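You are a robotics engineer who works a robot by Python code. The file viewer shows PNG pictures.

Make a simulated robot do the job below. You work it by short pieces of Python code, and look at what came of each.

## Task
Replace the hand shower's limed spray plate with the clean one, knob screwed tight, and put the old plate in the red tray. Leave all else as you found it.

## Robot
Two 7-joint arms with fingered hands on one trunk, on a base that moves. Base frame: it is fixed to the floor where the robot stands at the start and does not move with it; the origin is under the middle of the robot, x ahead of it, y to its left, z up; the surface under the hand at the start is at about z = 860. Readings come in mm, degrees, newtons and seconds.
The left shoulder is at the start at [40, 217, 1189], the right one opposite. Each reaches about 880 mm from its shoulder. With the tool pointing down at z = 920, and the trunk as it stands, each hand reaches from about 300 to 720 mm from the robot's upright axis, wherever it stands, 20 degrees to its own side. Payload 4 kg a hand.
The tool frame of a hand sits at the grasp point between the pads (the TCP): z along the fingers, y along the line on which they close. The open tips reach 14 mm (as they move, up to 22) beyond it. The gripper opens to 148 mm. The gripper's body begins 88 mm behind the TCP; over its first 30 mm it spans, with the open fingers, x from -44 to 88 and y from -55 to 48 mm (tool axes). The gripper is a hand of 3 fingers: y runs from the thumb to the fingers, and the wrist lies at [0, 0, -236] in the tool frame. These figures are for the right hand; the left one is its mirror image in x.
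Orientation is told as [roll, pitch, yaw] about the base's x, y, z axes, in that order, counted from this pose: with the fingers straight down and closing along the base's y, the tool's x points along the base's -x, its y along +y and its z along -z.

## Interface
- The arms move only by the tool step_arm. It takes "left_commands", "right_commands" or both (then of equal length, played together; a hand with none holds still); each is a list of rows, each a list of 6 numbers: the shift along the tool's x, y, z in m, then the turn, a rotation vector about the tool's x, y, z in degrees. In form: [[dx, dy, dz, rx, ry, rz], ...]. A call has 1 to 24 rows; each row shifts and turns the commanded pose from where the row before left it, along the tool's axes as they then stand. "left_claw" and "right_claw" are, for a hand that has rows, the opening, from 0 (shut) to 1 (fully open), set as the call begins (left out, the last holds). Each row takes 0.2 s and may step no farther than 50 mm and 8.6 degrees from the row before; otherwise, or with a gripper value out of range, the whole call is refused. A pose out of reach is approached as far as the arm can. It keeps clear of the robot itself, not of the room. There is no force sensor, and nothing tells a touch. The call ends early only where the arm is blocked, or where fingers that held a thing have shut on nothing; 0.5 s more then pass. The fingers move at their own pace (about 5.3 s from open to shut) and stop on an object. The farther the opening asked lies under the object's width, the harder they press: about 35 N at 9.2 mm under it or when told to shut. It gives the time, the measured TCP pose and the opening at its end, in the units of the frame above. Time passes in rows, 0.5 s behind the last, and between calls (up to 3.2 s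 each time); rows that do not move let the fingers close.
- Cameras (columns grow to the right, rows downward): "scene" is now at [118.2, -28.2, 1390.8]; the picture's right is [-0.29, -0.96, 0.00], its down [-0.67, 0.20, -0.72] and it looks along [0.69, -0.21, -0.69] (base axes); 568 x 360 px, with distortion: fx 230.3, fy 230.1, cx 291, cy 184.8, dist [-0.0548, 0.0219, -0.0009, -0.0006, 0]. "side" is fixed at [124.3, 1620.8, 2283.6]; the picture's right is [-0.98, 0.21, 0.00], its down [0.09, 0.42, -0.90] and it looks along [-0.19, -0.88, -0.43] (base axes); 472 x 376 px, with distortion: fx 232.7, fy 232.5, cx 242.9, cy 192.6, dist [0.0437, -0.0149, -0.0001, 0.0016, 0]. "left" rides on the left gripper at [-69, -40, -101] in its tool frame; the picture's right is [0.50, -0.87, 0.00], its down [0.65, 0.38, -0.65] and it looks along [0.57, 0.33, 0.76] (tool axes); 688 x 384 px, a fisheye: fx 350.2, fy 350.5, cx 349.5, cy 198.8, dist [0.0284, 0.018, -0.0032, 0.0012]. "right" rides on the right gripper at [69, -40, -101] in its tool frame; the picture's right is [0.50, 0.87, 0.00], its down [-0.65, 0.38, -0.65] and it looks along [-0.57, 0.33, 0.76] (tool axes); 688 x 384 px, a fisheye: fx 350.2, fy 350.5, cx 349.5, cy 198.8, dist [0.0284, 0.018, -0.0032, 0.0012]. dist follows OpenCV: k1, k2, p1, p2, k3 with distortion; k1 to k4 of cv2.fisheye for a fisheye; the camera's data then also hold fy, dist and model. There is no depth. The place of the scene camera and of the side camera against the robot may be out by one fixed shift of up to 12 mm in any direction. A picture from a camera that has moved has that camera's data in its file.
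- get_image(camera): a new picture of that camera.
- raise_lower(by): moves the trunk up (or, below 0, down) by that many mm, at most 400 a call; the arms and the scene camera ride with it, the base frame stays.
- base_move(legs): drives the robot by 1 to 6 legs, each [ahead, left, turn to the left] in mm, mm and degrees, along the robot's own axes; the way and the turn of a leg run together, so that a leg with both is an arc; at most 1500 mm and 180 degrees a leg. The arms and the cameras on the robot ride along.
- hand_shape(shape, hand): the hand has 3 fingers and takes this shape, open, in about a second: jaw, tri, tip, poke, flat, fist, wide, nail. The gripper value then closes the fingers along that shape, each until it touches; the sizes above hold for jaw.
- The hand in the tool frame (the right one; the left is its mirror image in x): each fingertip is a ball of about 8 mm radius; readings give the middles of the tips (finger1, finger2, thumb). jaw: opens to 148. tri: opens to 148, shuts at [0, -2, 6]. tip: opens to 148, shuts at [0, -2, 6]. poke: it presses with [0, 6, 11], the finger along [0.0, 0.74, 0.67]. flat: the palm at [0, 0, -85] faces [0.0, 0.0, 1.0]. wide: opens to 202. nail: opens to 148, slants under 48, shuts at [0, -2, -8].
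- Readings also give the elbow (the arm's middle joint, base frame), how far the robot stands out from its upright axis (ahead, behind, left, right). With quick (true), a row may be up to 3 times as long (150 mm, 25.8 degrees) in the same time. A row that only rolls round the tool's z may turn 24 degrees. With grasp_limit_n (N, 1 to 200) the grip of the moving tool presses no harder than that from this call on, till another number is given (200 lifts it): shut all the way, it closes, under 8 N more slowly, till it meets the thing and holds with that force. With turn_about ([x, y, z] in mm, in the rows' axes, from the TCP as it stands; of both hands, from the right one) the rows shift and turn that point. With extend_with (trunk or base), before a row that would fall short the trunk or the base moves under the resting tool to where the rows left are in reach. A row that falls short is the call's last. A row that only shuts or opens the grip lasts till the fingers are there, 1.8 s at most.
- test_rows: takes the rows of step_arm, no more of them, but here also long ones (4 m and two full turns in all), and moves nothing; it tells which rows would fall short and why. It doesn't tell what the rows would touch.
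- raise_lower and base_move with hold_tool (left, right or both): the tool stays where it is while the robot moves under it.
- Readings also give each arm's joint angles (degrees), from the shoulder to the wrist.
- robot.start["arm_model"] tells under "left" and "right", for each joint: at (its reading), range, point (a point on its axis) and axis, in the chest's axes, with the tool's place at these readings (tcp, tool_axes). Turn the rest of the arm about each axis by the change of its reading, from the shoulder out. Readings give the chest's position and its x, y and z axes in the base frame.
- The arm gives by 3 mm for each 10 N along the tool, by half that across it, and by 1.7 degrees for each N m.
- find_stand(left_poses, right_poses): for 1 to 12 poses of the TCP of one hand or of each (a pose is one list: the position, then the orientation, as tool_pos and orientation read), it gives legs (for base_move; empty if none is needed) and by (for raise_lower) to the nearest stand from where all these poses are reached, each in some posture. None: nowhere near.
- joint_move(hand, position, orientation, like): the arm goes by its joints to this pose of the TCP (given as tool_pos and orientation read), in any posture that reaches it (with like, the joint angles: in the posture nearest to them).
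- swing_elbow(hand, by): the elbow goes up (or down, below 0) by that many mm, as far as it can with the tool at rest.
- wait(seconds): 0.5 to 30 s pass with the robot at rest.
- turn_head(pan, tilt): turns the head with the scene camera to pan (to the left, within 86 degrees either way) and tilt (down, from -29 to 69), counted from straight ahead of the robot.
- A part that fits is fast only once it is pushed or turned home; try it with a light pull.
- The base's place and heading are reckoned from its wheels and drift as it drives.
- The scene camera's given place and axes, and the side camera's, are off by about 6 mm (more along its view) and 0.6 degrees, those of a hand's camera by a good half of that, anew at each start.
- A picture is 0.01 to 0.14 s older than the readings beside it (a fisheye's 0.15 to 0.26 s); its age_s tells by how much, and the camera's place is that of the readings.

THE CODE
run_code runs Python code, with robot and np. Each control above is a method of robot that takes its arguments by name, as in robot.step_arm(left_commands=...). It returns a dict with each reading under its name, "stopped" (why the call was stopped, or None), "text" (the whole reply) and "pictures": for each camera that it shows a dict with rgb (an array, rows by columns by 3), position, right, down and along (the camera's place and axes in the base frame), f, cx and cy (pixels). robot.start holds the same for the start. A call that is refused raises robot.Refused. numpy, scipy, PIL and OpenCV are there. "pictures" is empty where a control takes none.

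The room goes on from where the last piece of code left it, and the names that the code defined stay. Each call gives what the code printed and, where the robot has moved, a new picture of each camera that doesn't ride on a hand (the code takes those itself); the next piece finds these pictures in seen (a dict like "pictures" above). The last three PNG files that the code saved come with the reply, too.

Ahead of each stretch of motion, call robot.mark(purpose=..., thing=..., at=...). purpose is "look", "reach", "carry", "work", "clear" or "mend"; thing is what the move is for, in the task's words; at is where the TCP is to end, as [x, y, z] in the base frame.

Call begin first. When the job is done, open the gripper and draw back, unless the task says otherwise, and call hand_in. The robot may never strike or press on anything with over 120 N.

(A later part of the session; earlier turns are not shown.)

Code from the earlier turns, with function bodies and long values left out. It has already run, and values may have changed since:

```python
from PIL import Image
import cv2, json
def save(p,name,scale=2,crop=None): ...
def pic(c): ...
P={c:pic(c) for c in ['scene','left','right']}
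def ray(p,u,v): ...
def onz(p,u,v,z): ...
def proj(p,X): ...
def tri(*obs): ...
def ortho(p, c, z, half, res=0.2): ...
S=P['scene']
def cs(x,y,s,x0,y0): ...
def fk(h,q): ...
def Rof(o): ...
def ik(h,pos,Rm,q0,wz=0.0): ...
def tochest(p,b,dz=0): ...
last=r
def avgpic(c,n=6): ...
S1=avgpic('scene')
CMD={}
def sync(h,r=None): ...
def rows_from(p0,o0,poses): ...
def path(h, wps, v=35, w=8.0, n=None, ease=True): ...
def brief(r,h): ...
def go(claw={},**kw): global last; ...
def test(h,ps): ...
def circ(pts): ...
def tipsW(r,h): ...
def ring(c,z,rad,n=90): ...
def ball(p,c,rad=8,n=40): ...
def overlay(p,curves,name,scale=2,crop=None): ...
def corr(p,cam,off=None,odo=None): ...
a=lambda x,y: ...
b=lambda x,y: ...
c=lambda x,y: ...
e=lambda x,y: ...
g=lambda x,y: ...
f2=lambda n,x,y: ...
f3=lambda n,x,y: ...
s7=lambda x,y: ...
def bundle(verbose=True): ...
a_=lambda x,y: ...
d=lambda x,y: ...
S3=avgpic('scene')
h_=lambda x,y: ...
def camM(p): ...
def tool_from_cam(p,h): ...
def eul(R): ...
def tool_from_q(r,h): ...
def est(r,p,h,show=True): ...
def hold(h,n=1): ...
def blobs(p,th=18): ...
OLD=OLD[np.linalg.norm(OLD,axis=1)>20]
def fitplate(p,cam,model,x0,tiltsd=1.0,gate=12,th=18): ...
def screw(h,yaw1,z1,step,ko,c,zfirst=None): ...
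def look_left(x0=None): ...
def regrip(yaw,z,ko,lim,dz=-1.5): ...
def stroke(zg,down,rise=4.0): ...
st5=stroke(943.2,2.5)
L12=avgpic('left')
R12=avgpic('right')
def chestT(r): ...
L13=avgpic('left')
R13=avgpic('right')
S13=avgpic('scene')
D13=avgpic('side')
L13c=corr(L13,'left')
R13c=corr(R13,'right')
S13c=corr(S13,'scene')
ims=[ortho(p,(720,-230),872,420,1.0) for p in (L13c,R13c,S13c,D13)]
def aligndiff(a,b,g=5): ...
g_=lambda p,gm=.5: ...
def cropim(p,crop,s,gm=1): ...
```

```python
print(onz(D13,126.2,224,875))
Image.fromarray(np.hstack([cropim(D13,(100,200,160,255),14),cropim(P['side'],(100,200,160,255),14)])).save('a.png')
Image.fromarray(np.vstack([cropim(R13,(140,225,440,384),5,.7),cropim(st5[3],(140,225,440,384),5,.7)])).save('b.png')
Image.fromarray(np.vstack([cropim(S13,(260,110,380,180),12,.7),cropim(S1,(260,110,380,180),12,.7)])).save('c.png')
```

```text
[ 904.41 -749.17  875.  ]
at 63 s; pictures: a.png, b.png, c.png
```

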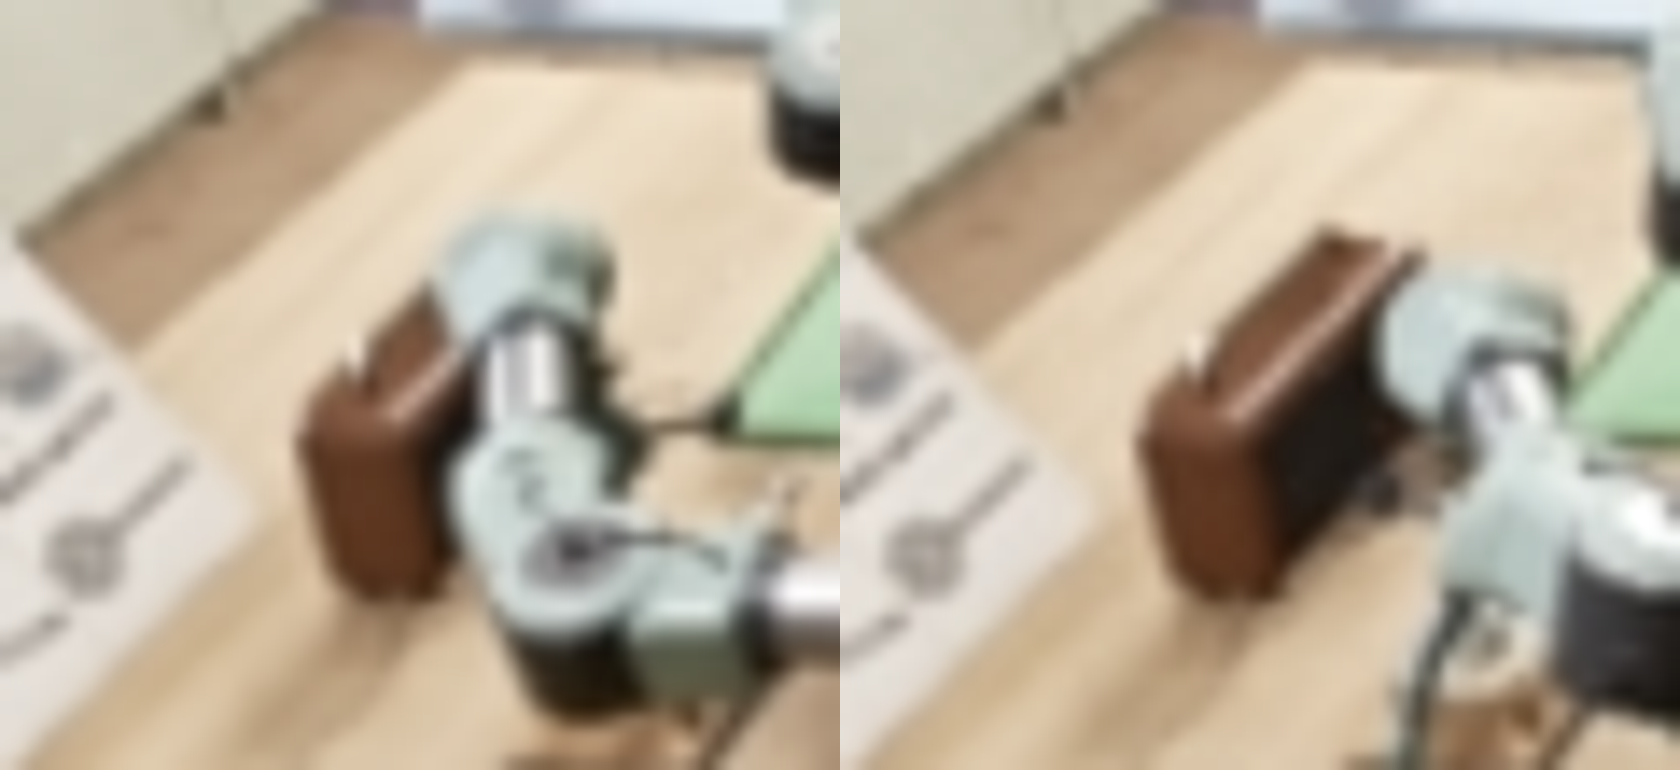

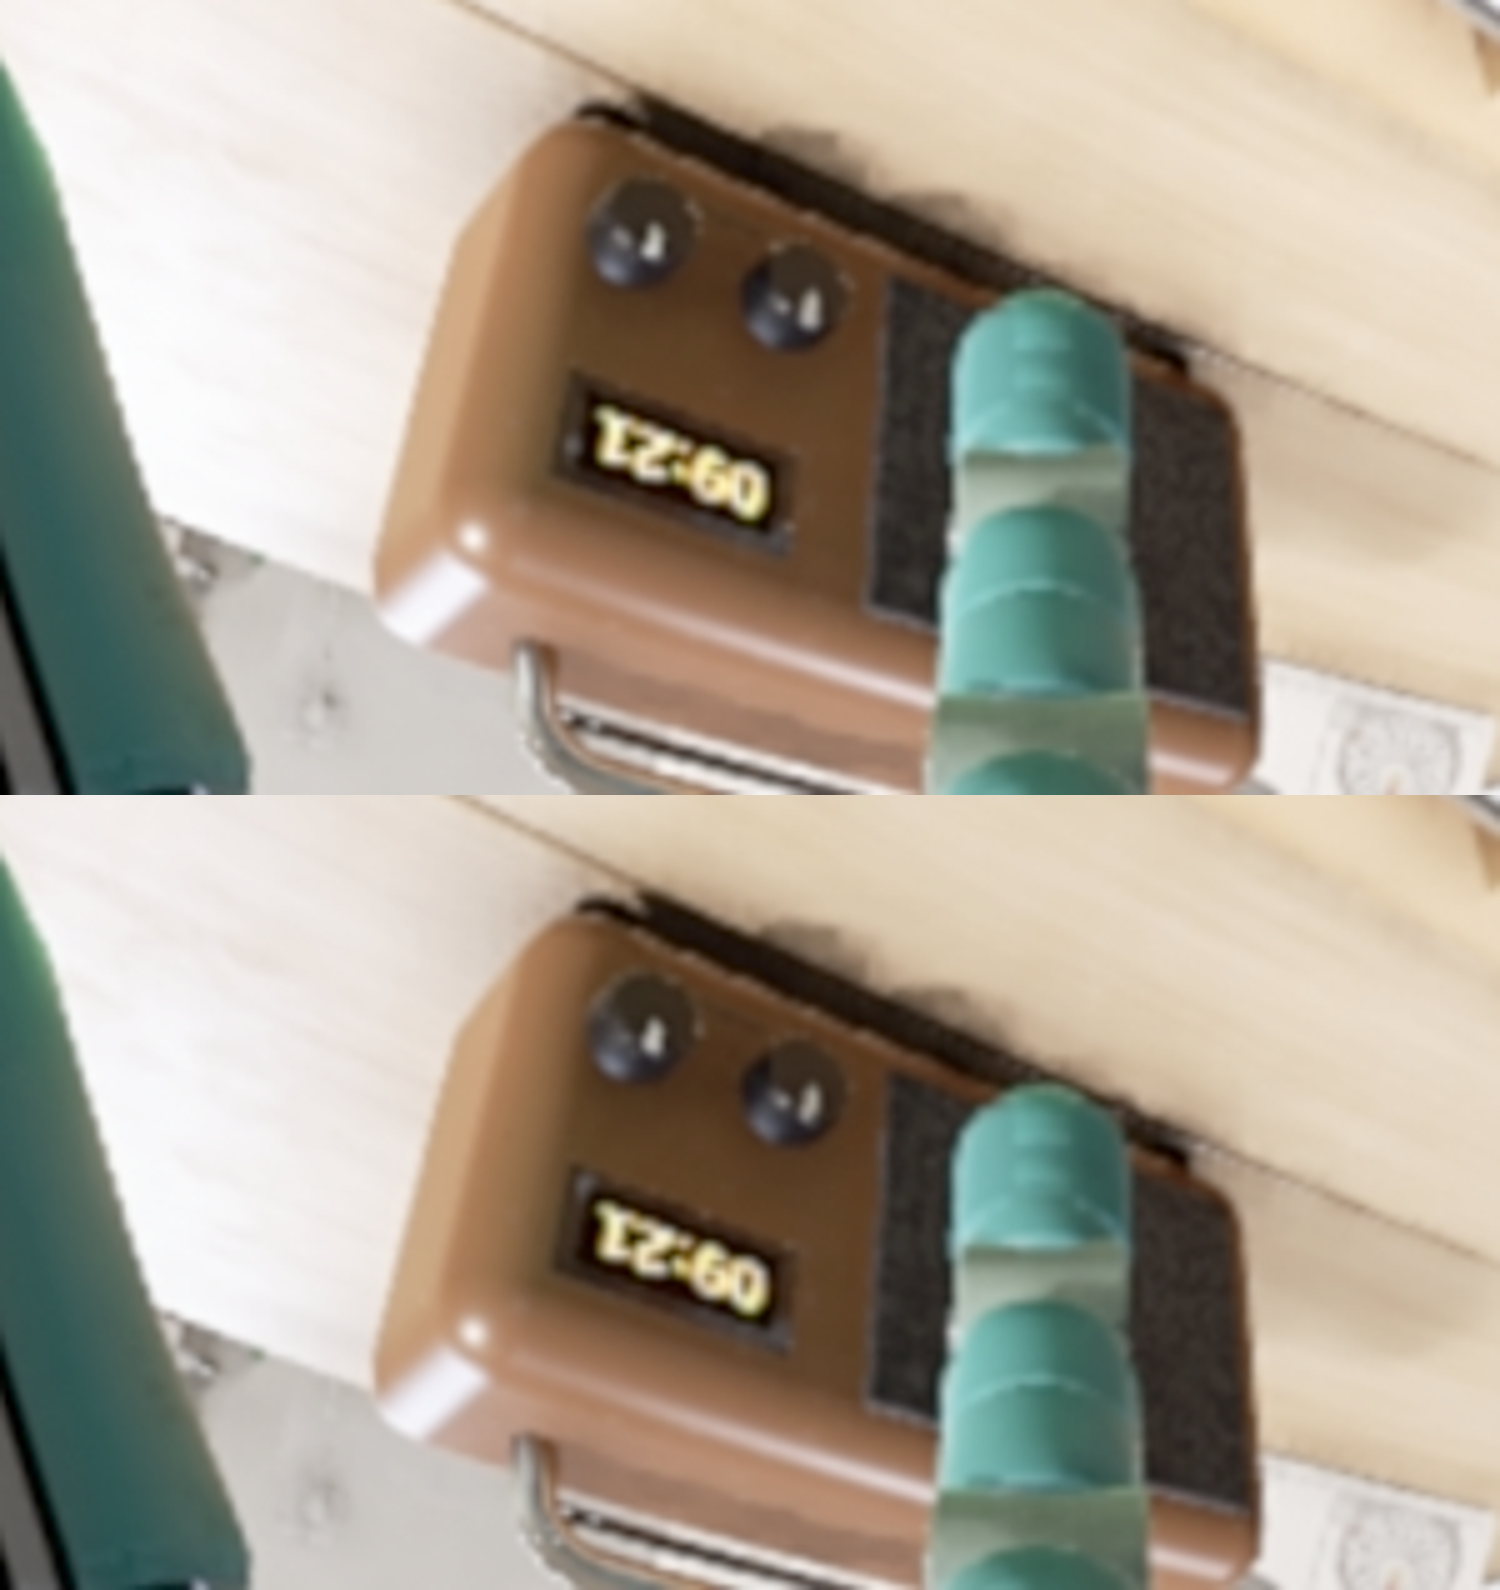

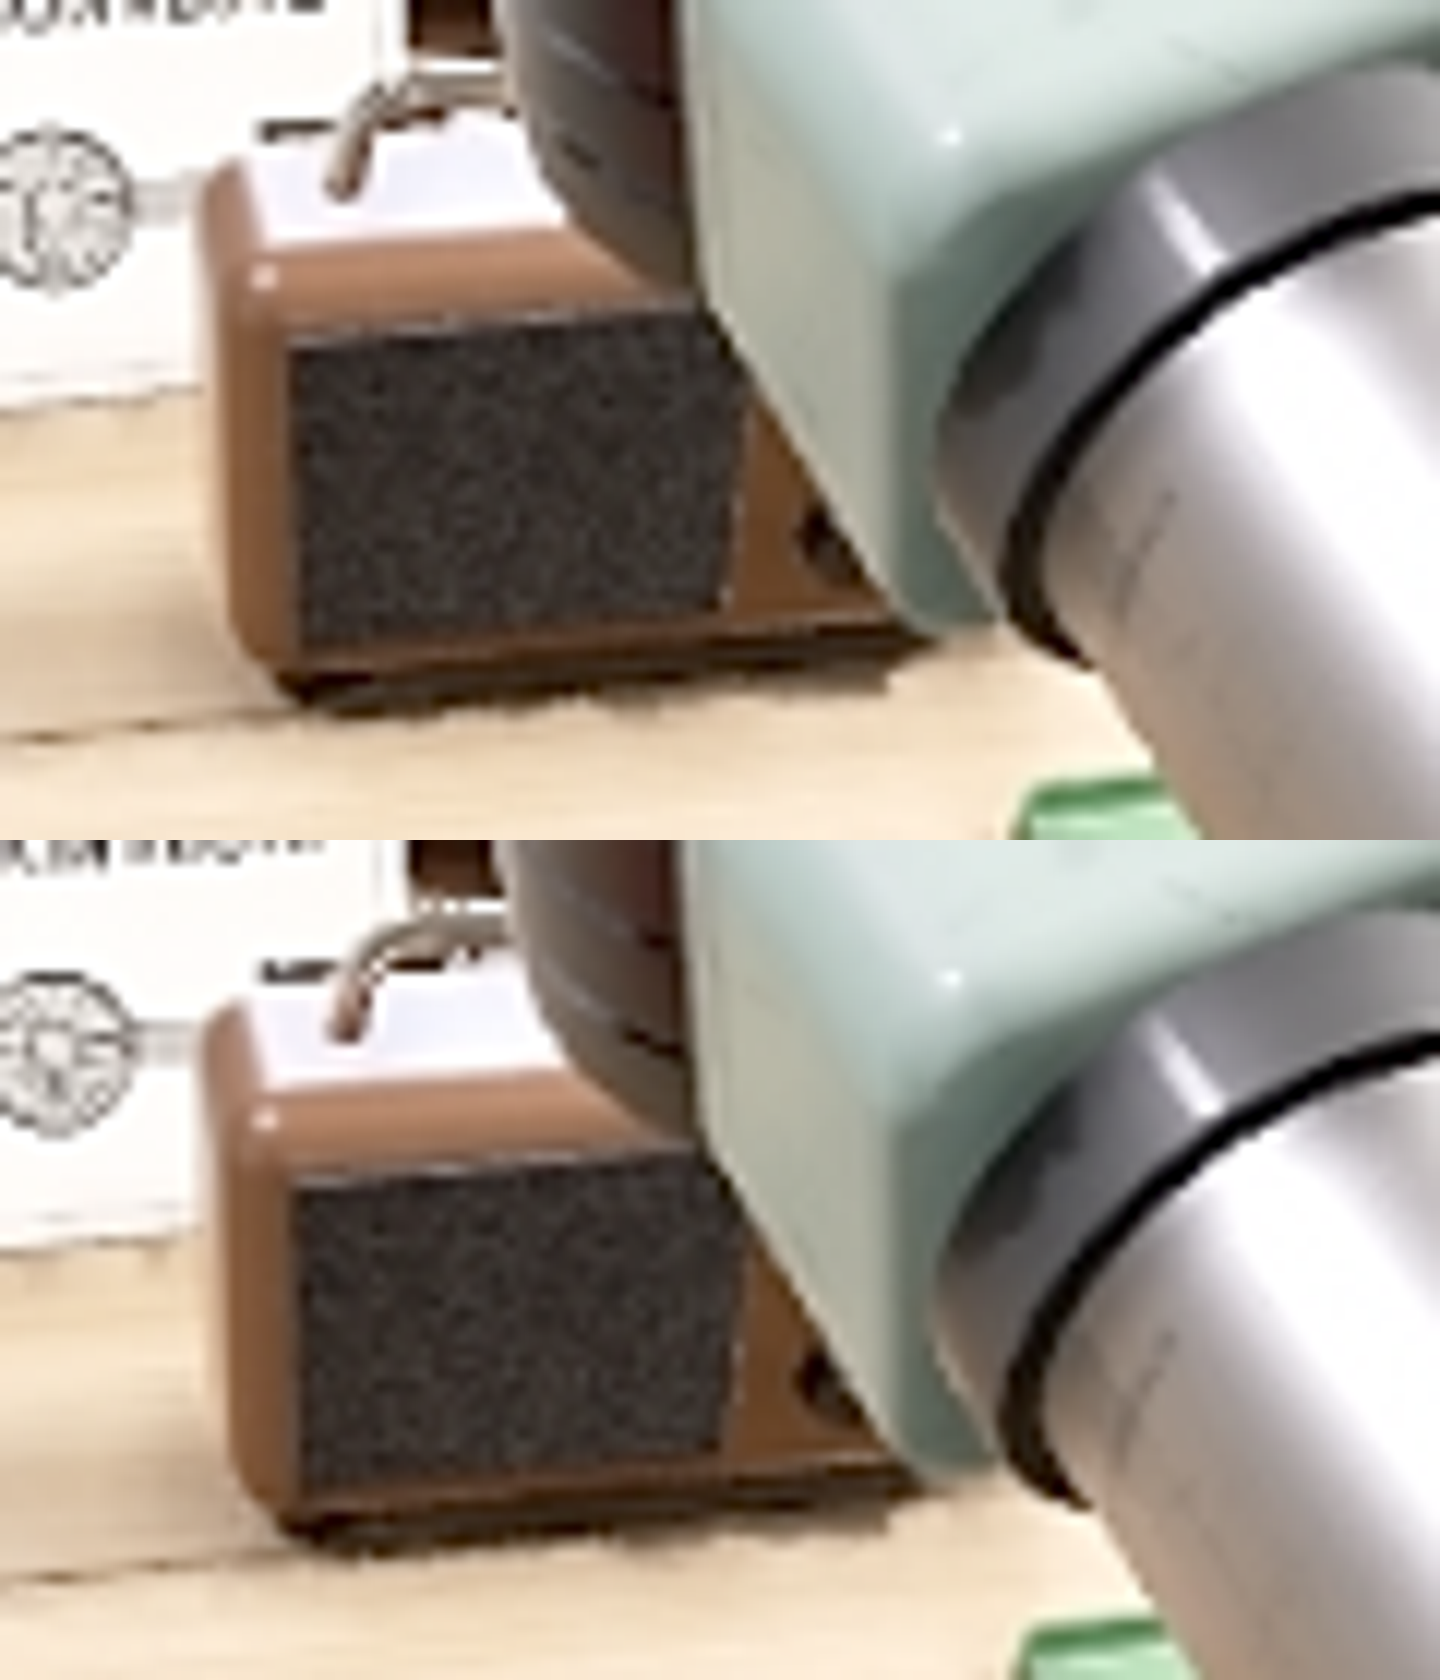

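```python
save(aligndiff(L13['rgb'],L12['rgb'],14),'a.png',2)
save(aligndiff(R13['rgb'],R12['rgb'],20),'b.png',2)
ims=[ortho(p,(600,-750),872,500,1.2) for p in (R13c,S13c,D13,corr(S,'scene'))]
Image.fromarray(np.vstack([np.hstack(ims[:2]),np.hstack(ims[2:])])).save('c.png')
```

```text
at 63 s; pictures: a.png, b.png, c.png
```

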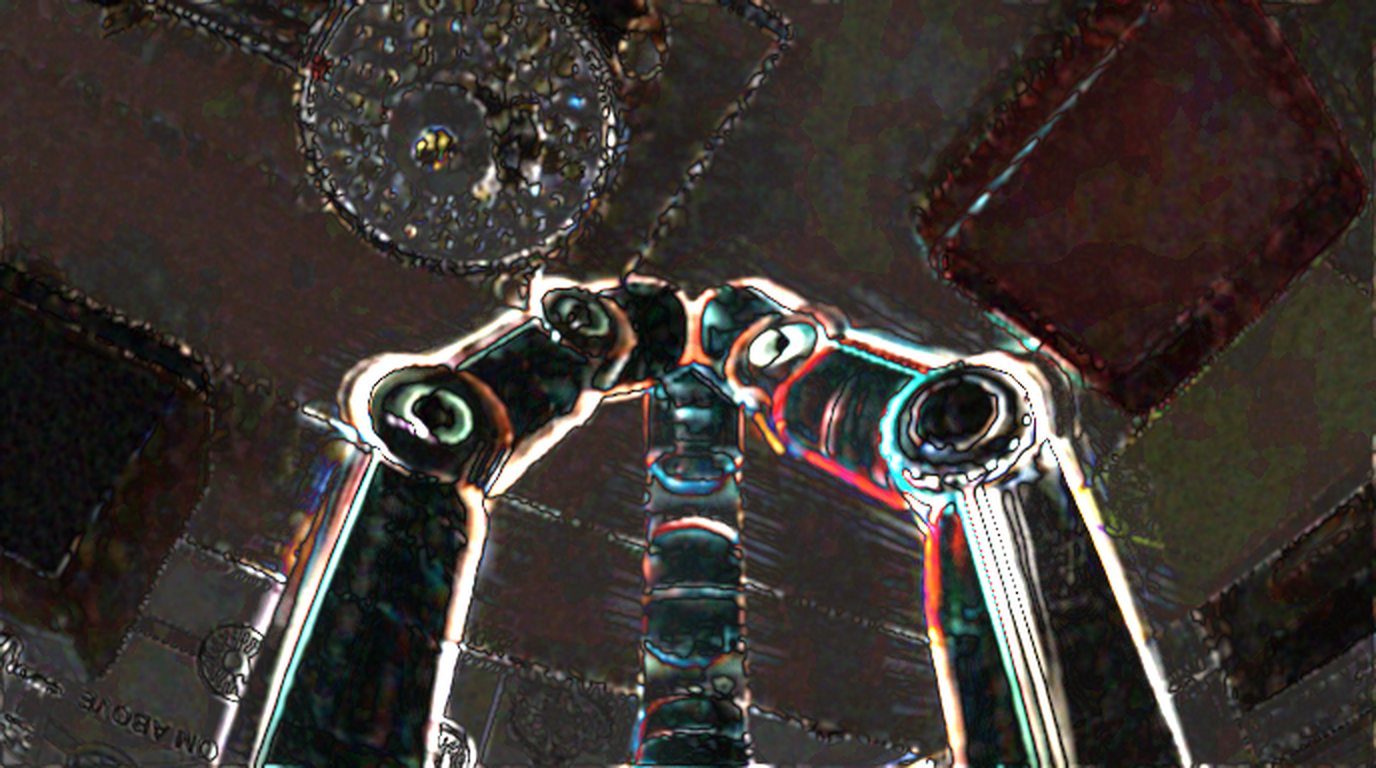

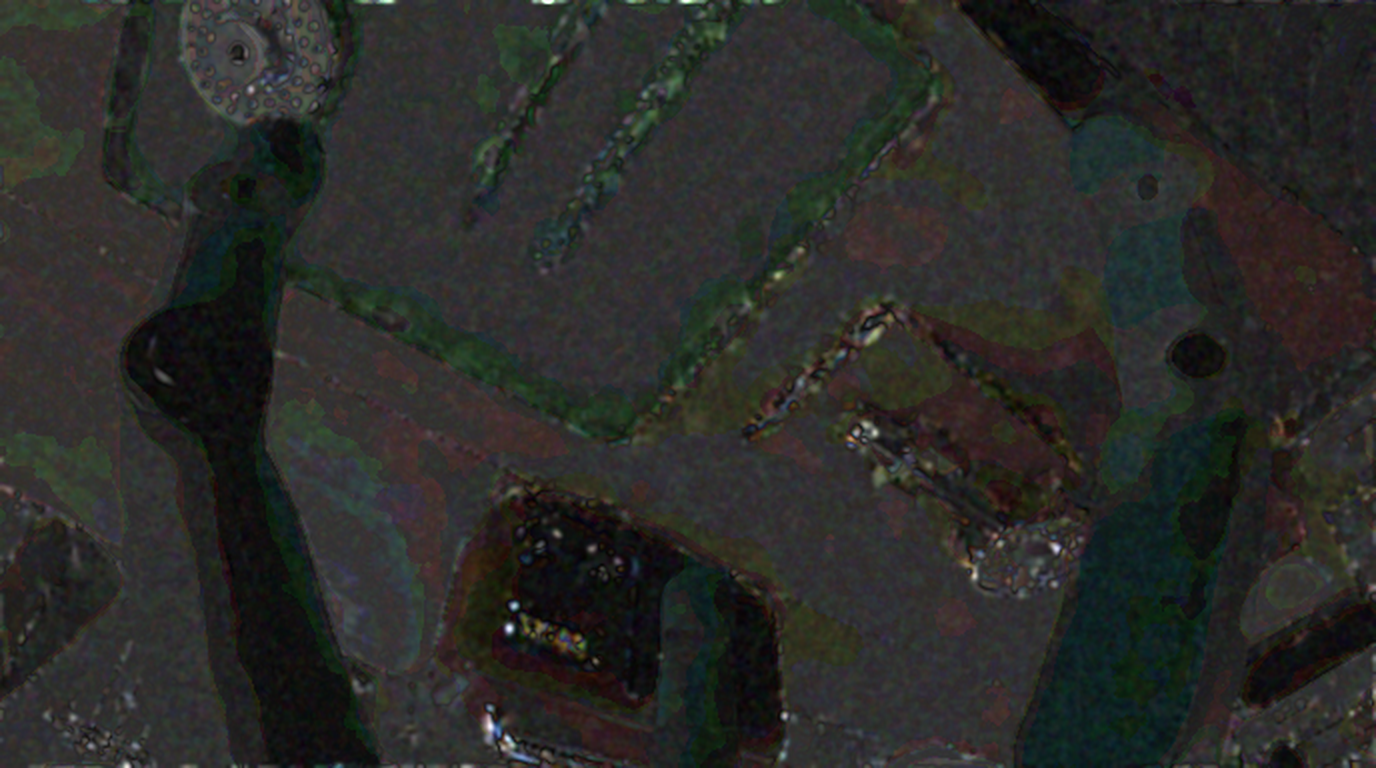

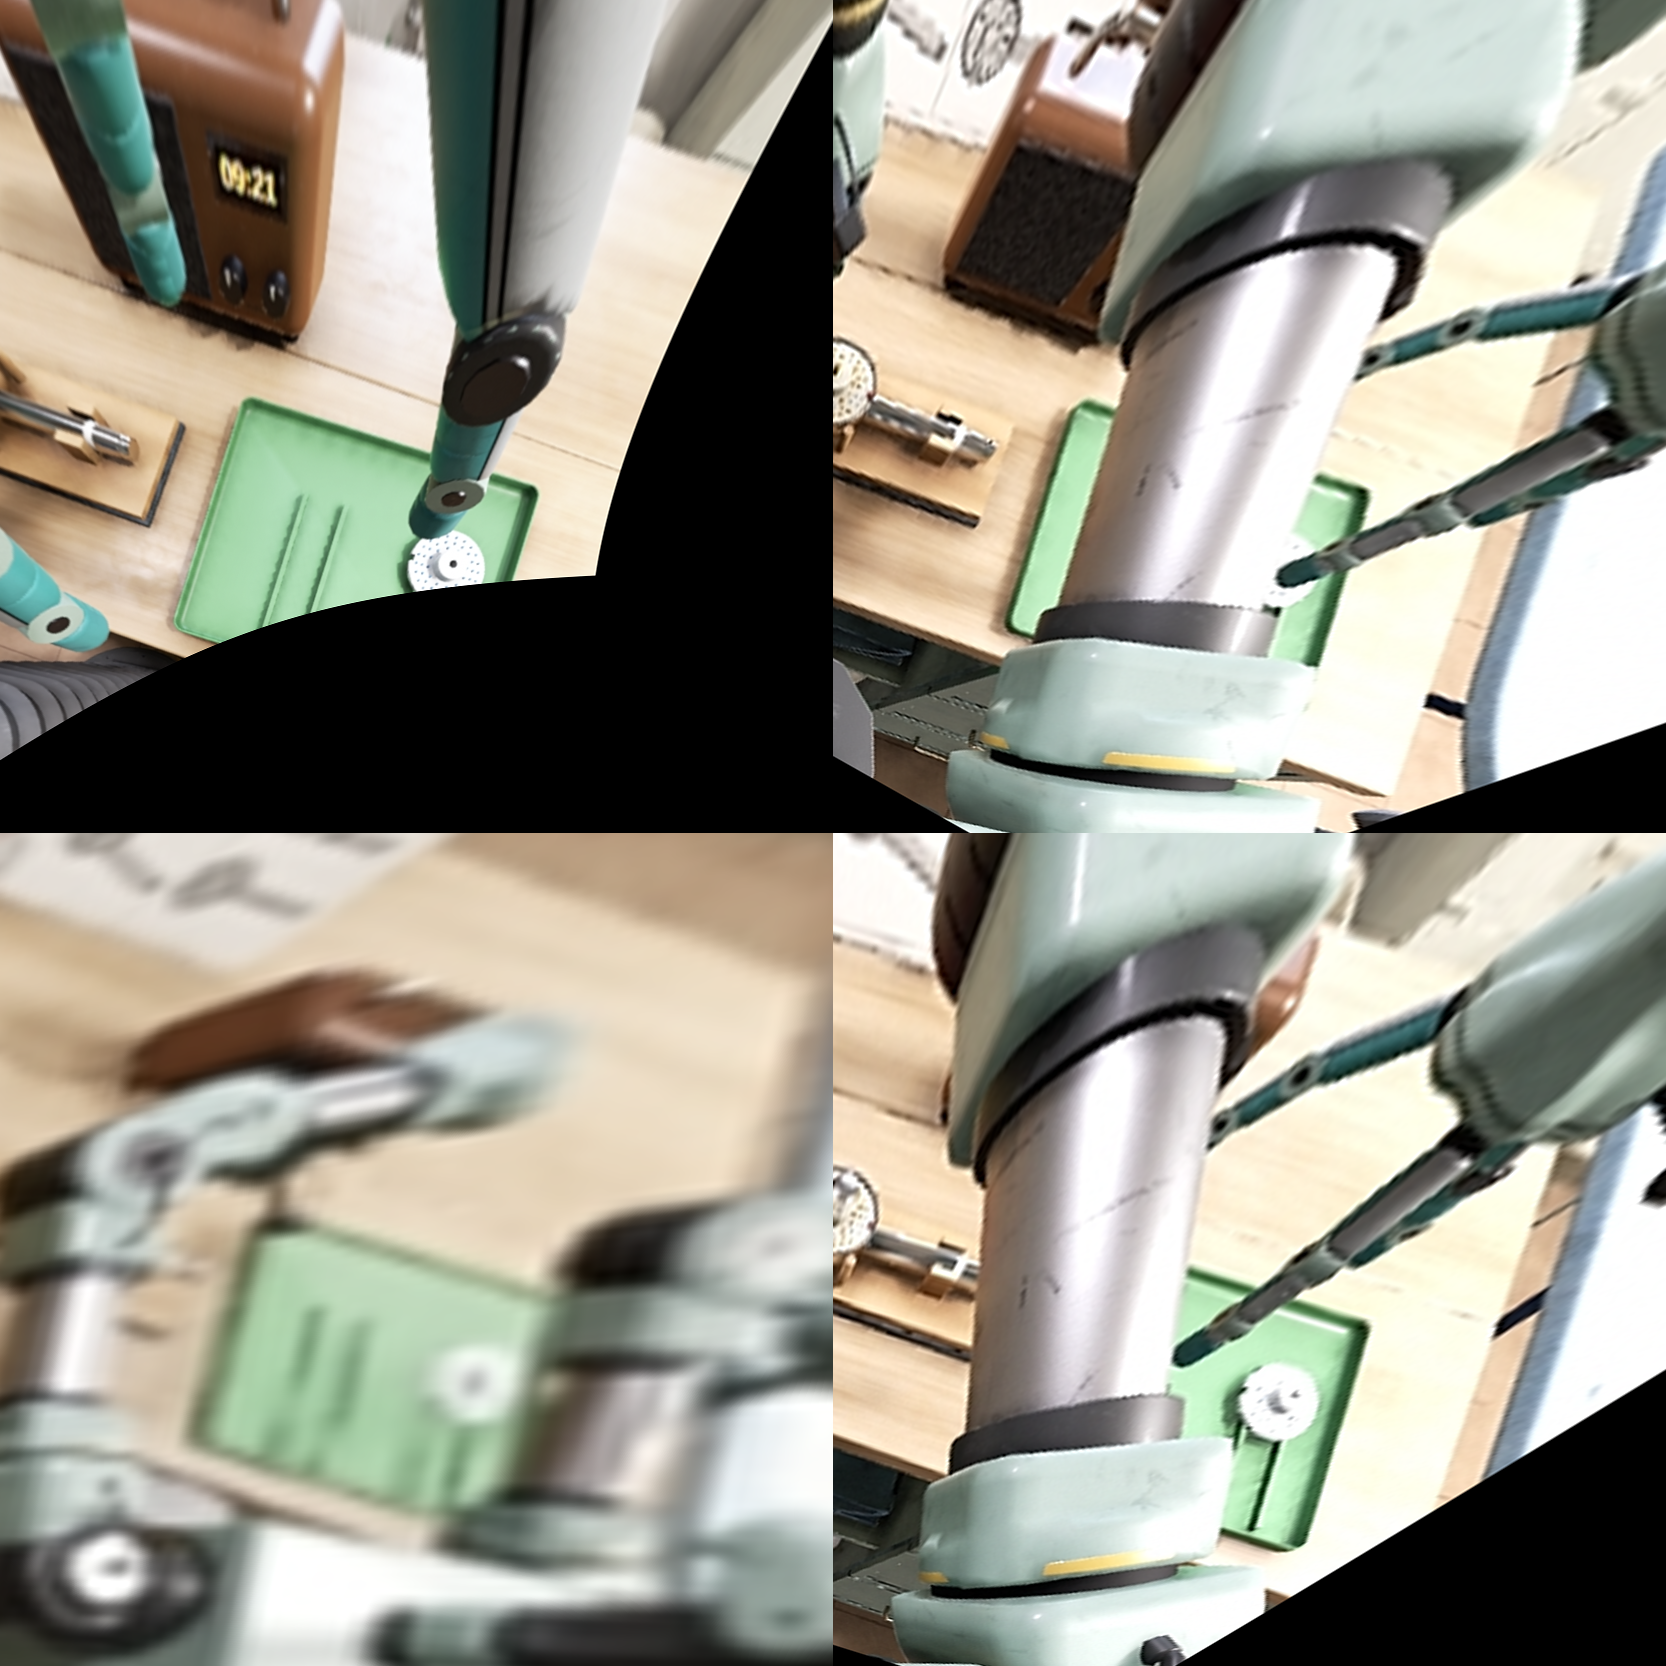

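```python
x,n,e_=fitplate(L13,'left',OLD,[606.5,-239,915,0,0,0]);print(x,n,e_)
t,R=est(last,L13,'left')
CMD['left']=(t,np.array([0.1,-0.1,221.6]))
C=np.array([606.2,-238.8])
robot.mark(purpose="reach",thing="limed spray plate",at=[606,-239,929])
ps=path('left',[([606.2,-240.3,975],[0.1,-0.1,10])],v=14,w=21)
CMD['left']=(t,np.array([0,0,221.6]));ps=[(p,np.array([0,0,o[2]])) for p,o in ps]
r=go(left=ps,claw={'left':0.36});rd14=last
L14=look_left();R14=avgpic('right');S14=avgpic('scene');D14=avgpic('side')
save(L14,'left.png');save(S14,'scene.png',3)
```

```text
[ 606.36 -239.34  912.84   -0.36   -0.07   -0.18] 12 0.14
   est [ 607.83 -168.1  1001.95] [   0.15   -0.05 -138.36] | all [ 607.13 -167.89 1001.66  608.2  -168.6  1001.8   608.16 -167.81 1002.39]
Traceback (most recent call last):
  File "code38", line 9, in <module>
    r=go(left=ps,claw={'left':0.36});rd14=last
  File "code10", line 40, in go
    r=robot.step_arm(**args,**kw);last=r
Refused: row 1 steps farther than a row can; nothing moved
at 63 s; pictures: scene, side
```

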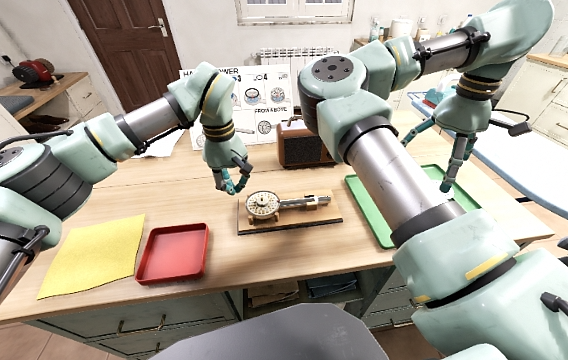

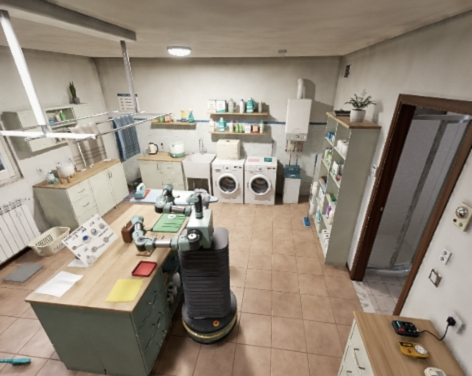

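```python
ps=path('left',[([607.2,-240.0,975],[0,0,45])],v=14,w=8.5)
r=go(left=ps,claw={'left':0.36});rd14=last
L14=look_left();R14=avgpic('right');S14=avgpic('scene');D14=avgpic('side')
save(L14,'left.png');save(S14,'scene.png',3)
```

```text
left t 68.5 pos [607.8, -239.1, 975.4] ori [-0.1, -0.1, 45.2] open 51.1 | cmd [ 607.2 -240.   975. ] [ 0.  0. 45.] | stopped None
   tips [[-30.1, 17.0, 6.2], [29.5, 17.1, 6.5], [0.0, -33.8, 5.9]] q [97.9, -5.0, -99.5, 60.6, -110.2, 102.4, -0.2] chest [92.5, -45.3, 1187.2]
   est [ 607.33 -239.43  975.71] [-0.13 -0.09 45.15] | all [ 606.77 -240.03  975.98  607.8  -239.1   975.4   607.44 -239.17  975.76]
   plate [ 605.68 -238.76  914.43   -0.25    0.28   -0.7 ] 12 0.34 in tool [-0.05  1.71 61.54] world [ 606.32 -238.23  914.17]
at 68 s; pictures: scene, side, left.png, scene.png
```

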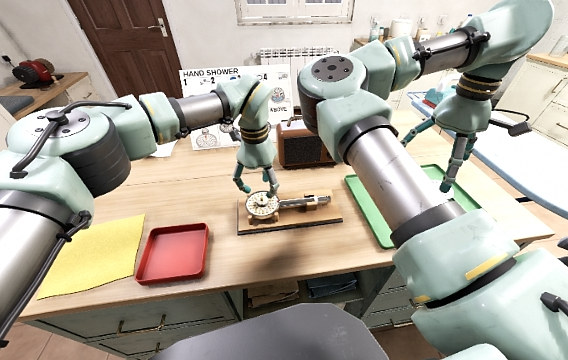

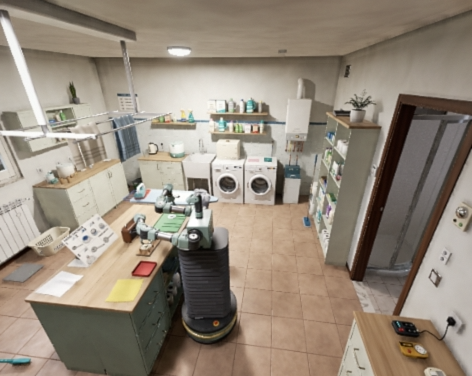

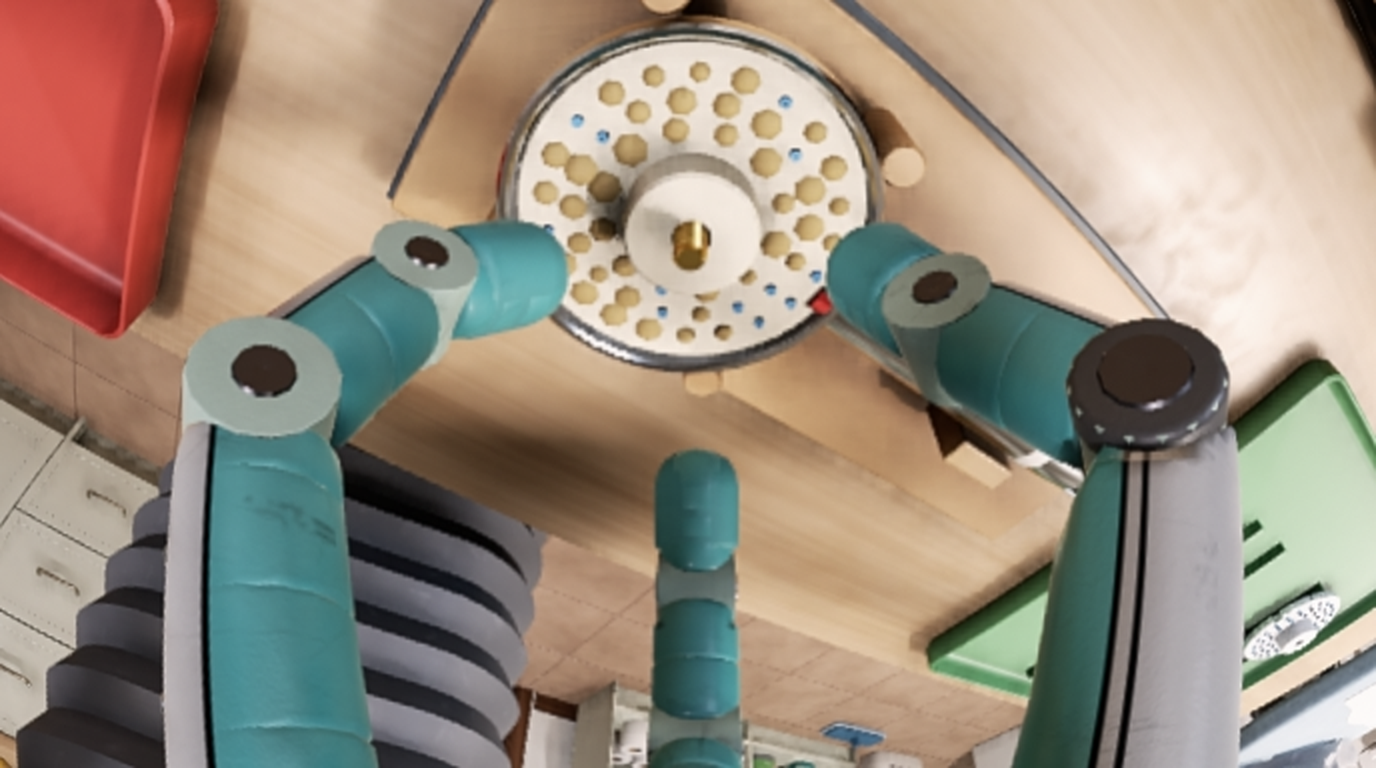

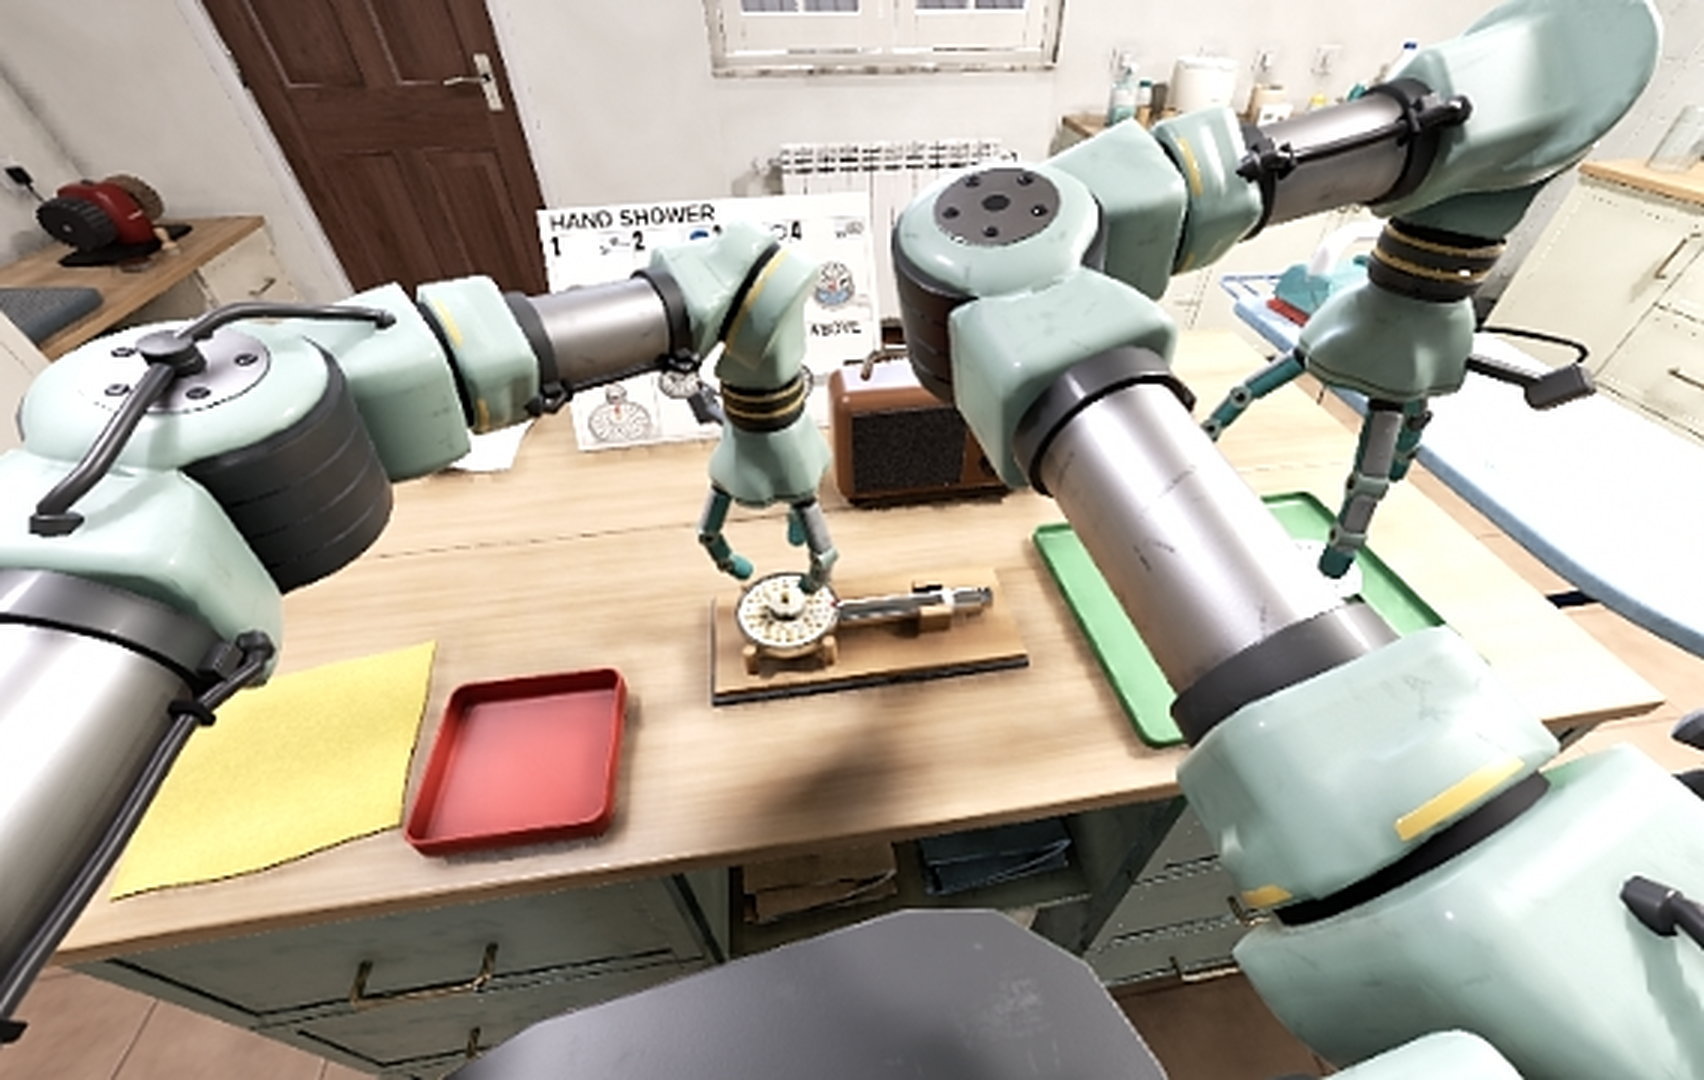

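```python
p,o=CMD['left']
tgt=p+Rof(o)@np.array([0.4,0.5,47.8])
r=go(left=path('left',[(tgt,o)],v=13))
L15a=look_left()
r=go(left=hold('left',1),claw={'left':0.0},grasp_limit_n=6)
L15=look_left();R15=avgpic('right');rd15=last
save(L15a,'c.png',4,(220,50,480,280));save(L15,'a.png',4,(220,50,480,280));save(R15,'b.png',8,(455,220,575,340))
```

```text
left t 69.9 pos [606.7, -240.2, 928.4] ori [-0.1, -0.1, 45.1] open 51.1 | cmd [ 606.56 -239.93  927.2 ] [ 0.  0. 45.] | stopped None
   tips [[-30.1, 17.0, 6.2], [29.5, 17.1, 6.5], [0.0, -33.8, 5.9]] q [92.5, -5.1, -99.3, 60.8, -114.0, 99.4, 2.1] chest [92.4, -44.9, 1186.4]
   est [ 606.11 -240.1   928.3 ] [-0.18 -0.09 45.16] | all [ 605.17 -239.92  928.41  606.7  -240.2   928.4   606.46 -240.17  928.09]
   plate [ 605.61 -237.44  913.72    0.07    0.45   -0.29] 11 0.29 in tool [-2.06  1.46 14.69] world [ 606.58 -237.63  913.61]
left t 71.5 pos [606.7, -239.9, 928.0] ori [-0.1, -0.1, 45.1] open 26.9 | cmd [ 606.56 -239.93  927.2 ] [ 0.  0. 45.] | stopped None
   tips [[-19.6, 12.2, 6.6], [18.9, 11.1, 6.2], [-0.1, -21.6, 5.6]] q [92.5, -5.1, -99.3, 60.8, -114.0, 99.4, 2.1] chest [92.4, -44.8, 1186.4]
   est [ 606.13 -239.85  928.04] [-0.19 -0.09 45.16] | all [ 605.21 -239.62  928.08  606.7  -239.9   928.    606.47 -240.04  928.04]
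   plate [ 604.8  -237.86  915.07    0.5     0.69   -1.17] 9 0.48 in tool [-0.95  1.55 13.01] world [ 605.74 -238.1   915.02]
at 72 s; pictures: scene, side, c.png, a.png, b.png
```

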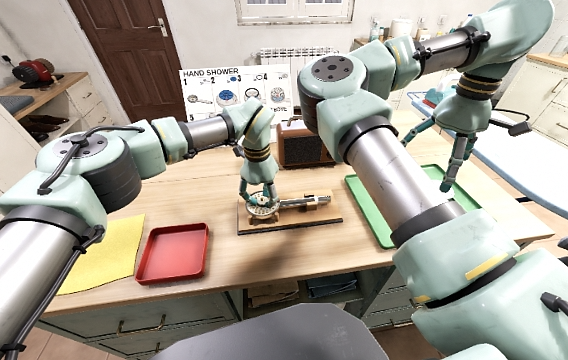

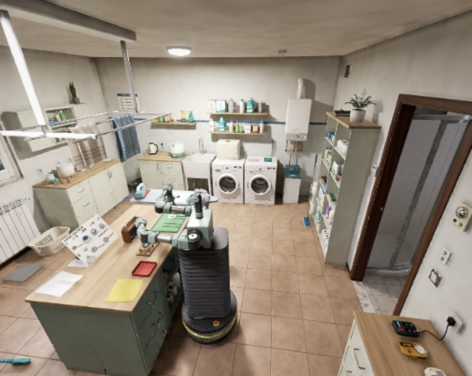

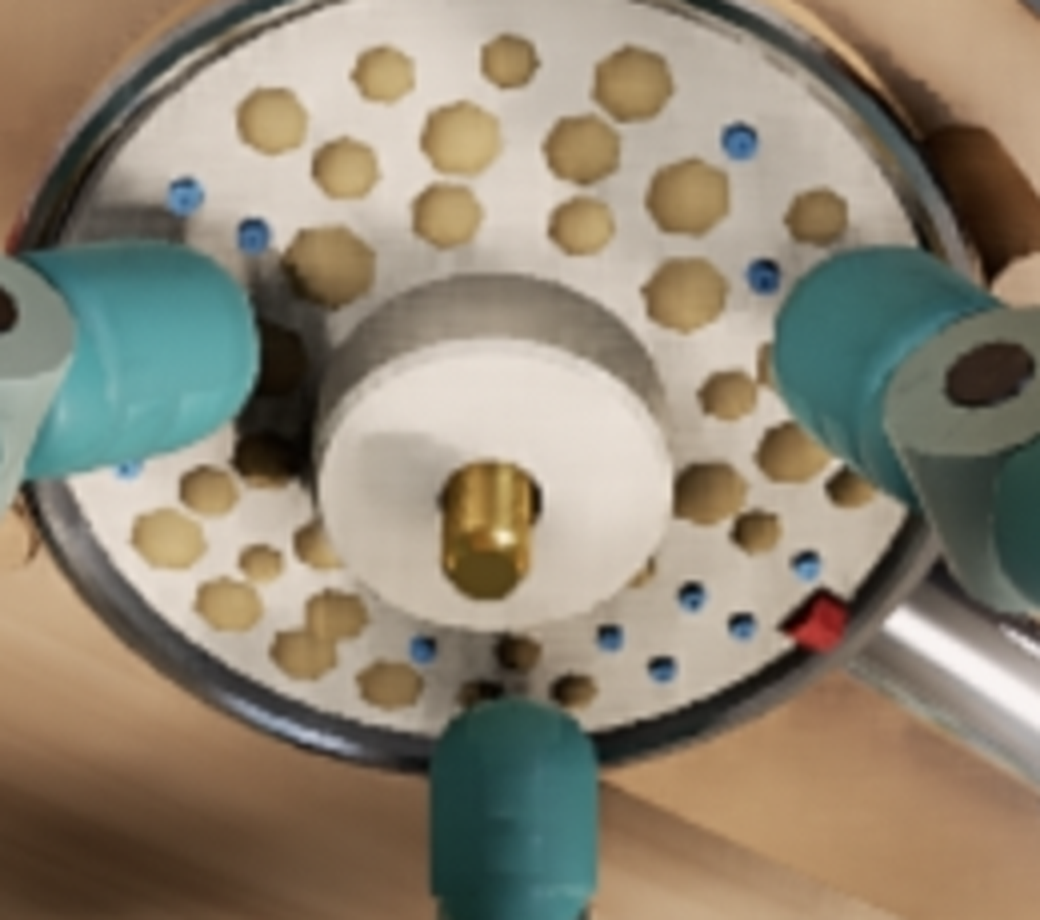

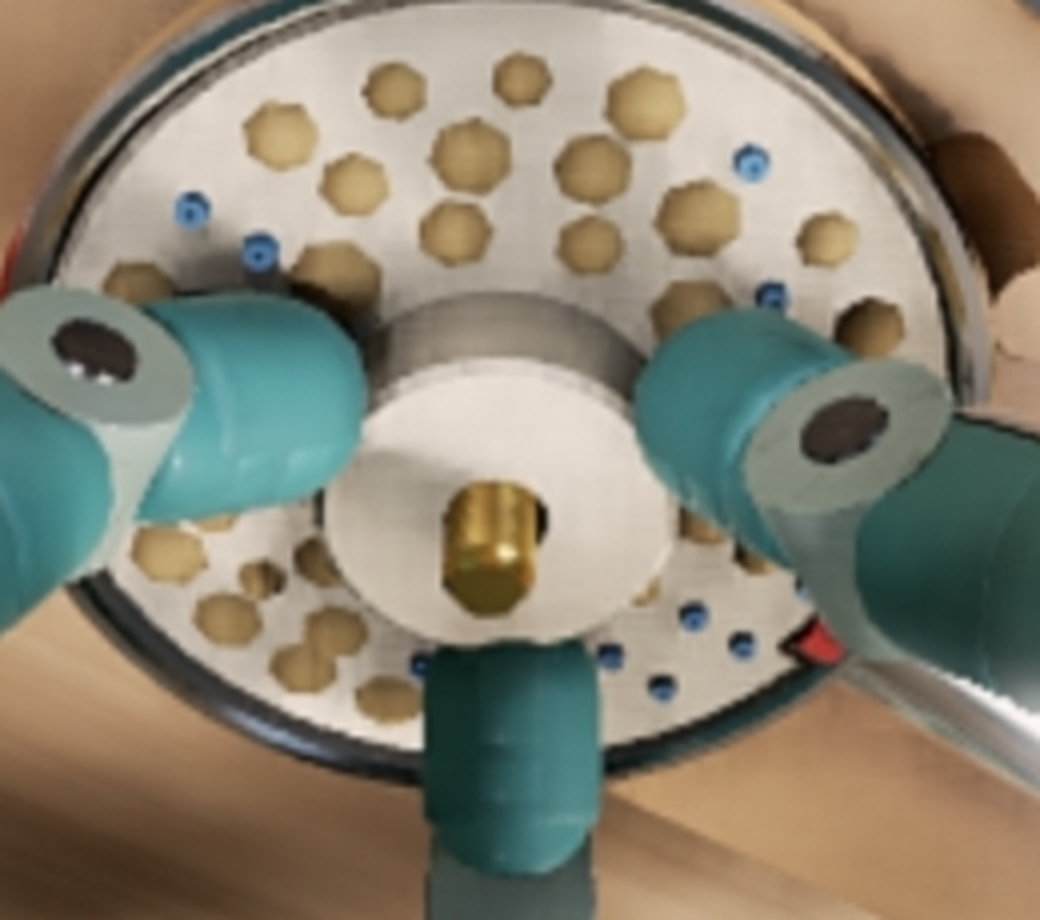

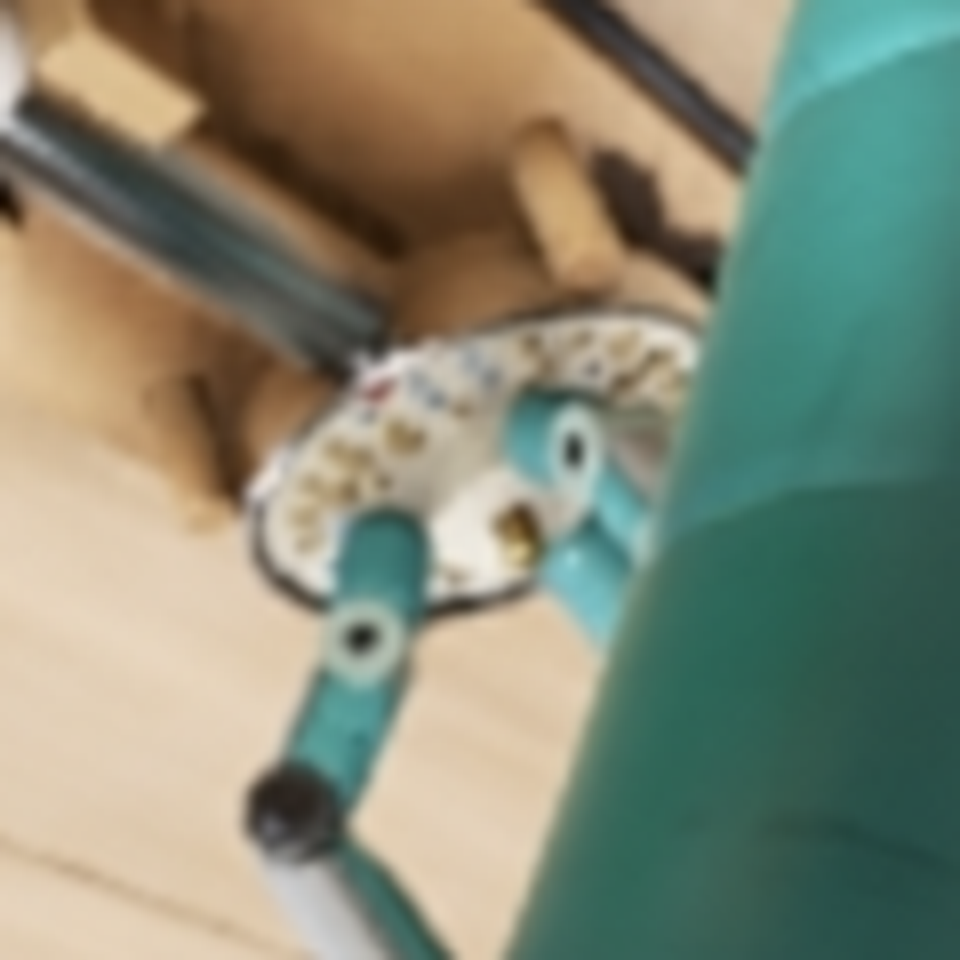

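```python
robot.mark(purpose="carry",thing="limed spray plate",at=[585,12,890])
p,o=CMD['left']
r=go(left=[(p+[0,0,z],o) for z in (2,4,6,8)])
L16=look_left([605,-238,922,0,0,-1]);R16=avgpic('right');rd16=last
save(L16,'a.png',4,(200,30,500,280));save(R16,'b.png',6,(375,160,575,340))
```

```text
left t 72.7 pos [606.8, -239.4, 935.7] ori [-0.1, -0.1, 45.1] open 26.9 | cmd [ 606.56 -239.93  935.2 ] [ 0.  0. 45.] | stopped None
   tips [[-19.6, 12.2, 6.6], [18.9, 11.1, 6.2], [-0.1, -21.6, 5.6]] q [93.2, -4.8, -99.2, 61.2, -113.7, 100.0, 1.9] chest [92.3, -45.0, 1186.4]
   est [ 605.8  -239.32  935.34] [-0.14 -0.1  45.17] | all [ 604.04 -240.21  935.84  606.8  -239.4   935.7   606.57 -238.35  934.49]
   plate [ 603.65 -238.62  922.7     0.18    1.11   -1.63] 9 0.47 in tool [-0.85  1.41 13.13] world [ 605.44 -237.73  922.21]
at 73 s; pictures: scene, side, a.png, b.png
```

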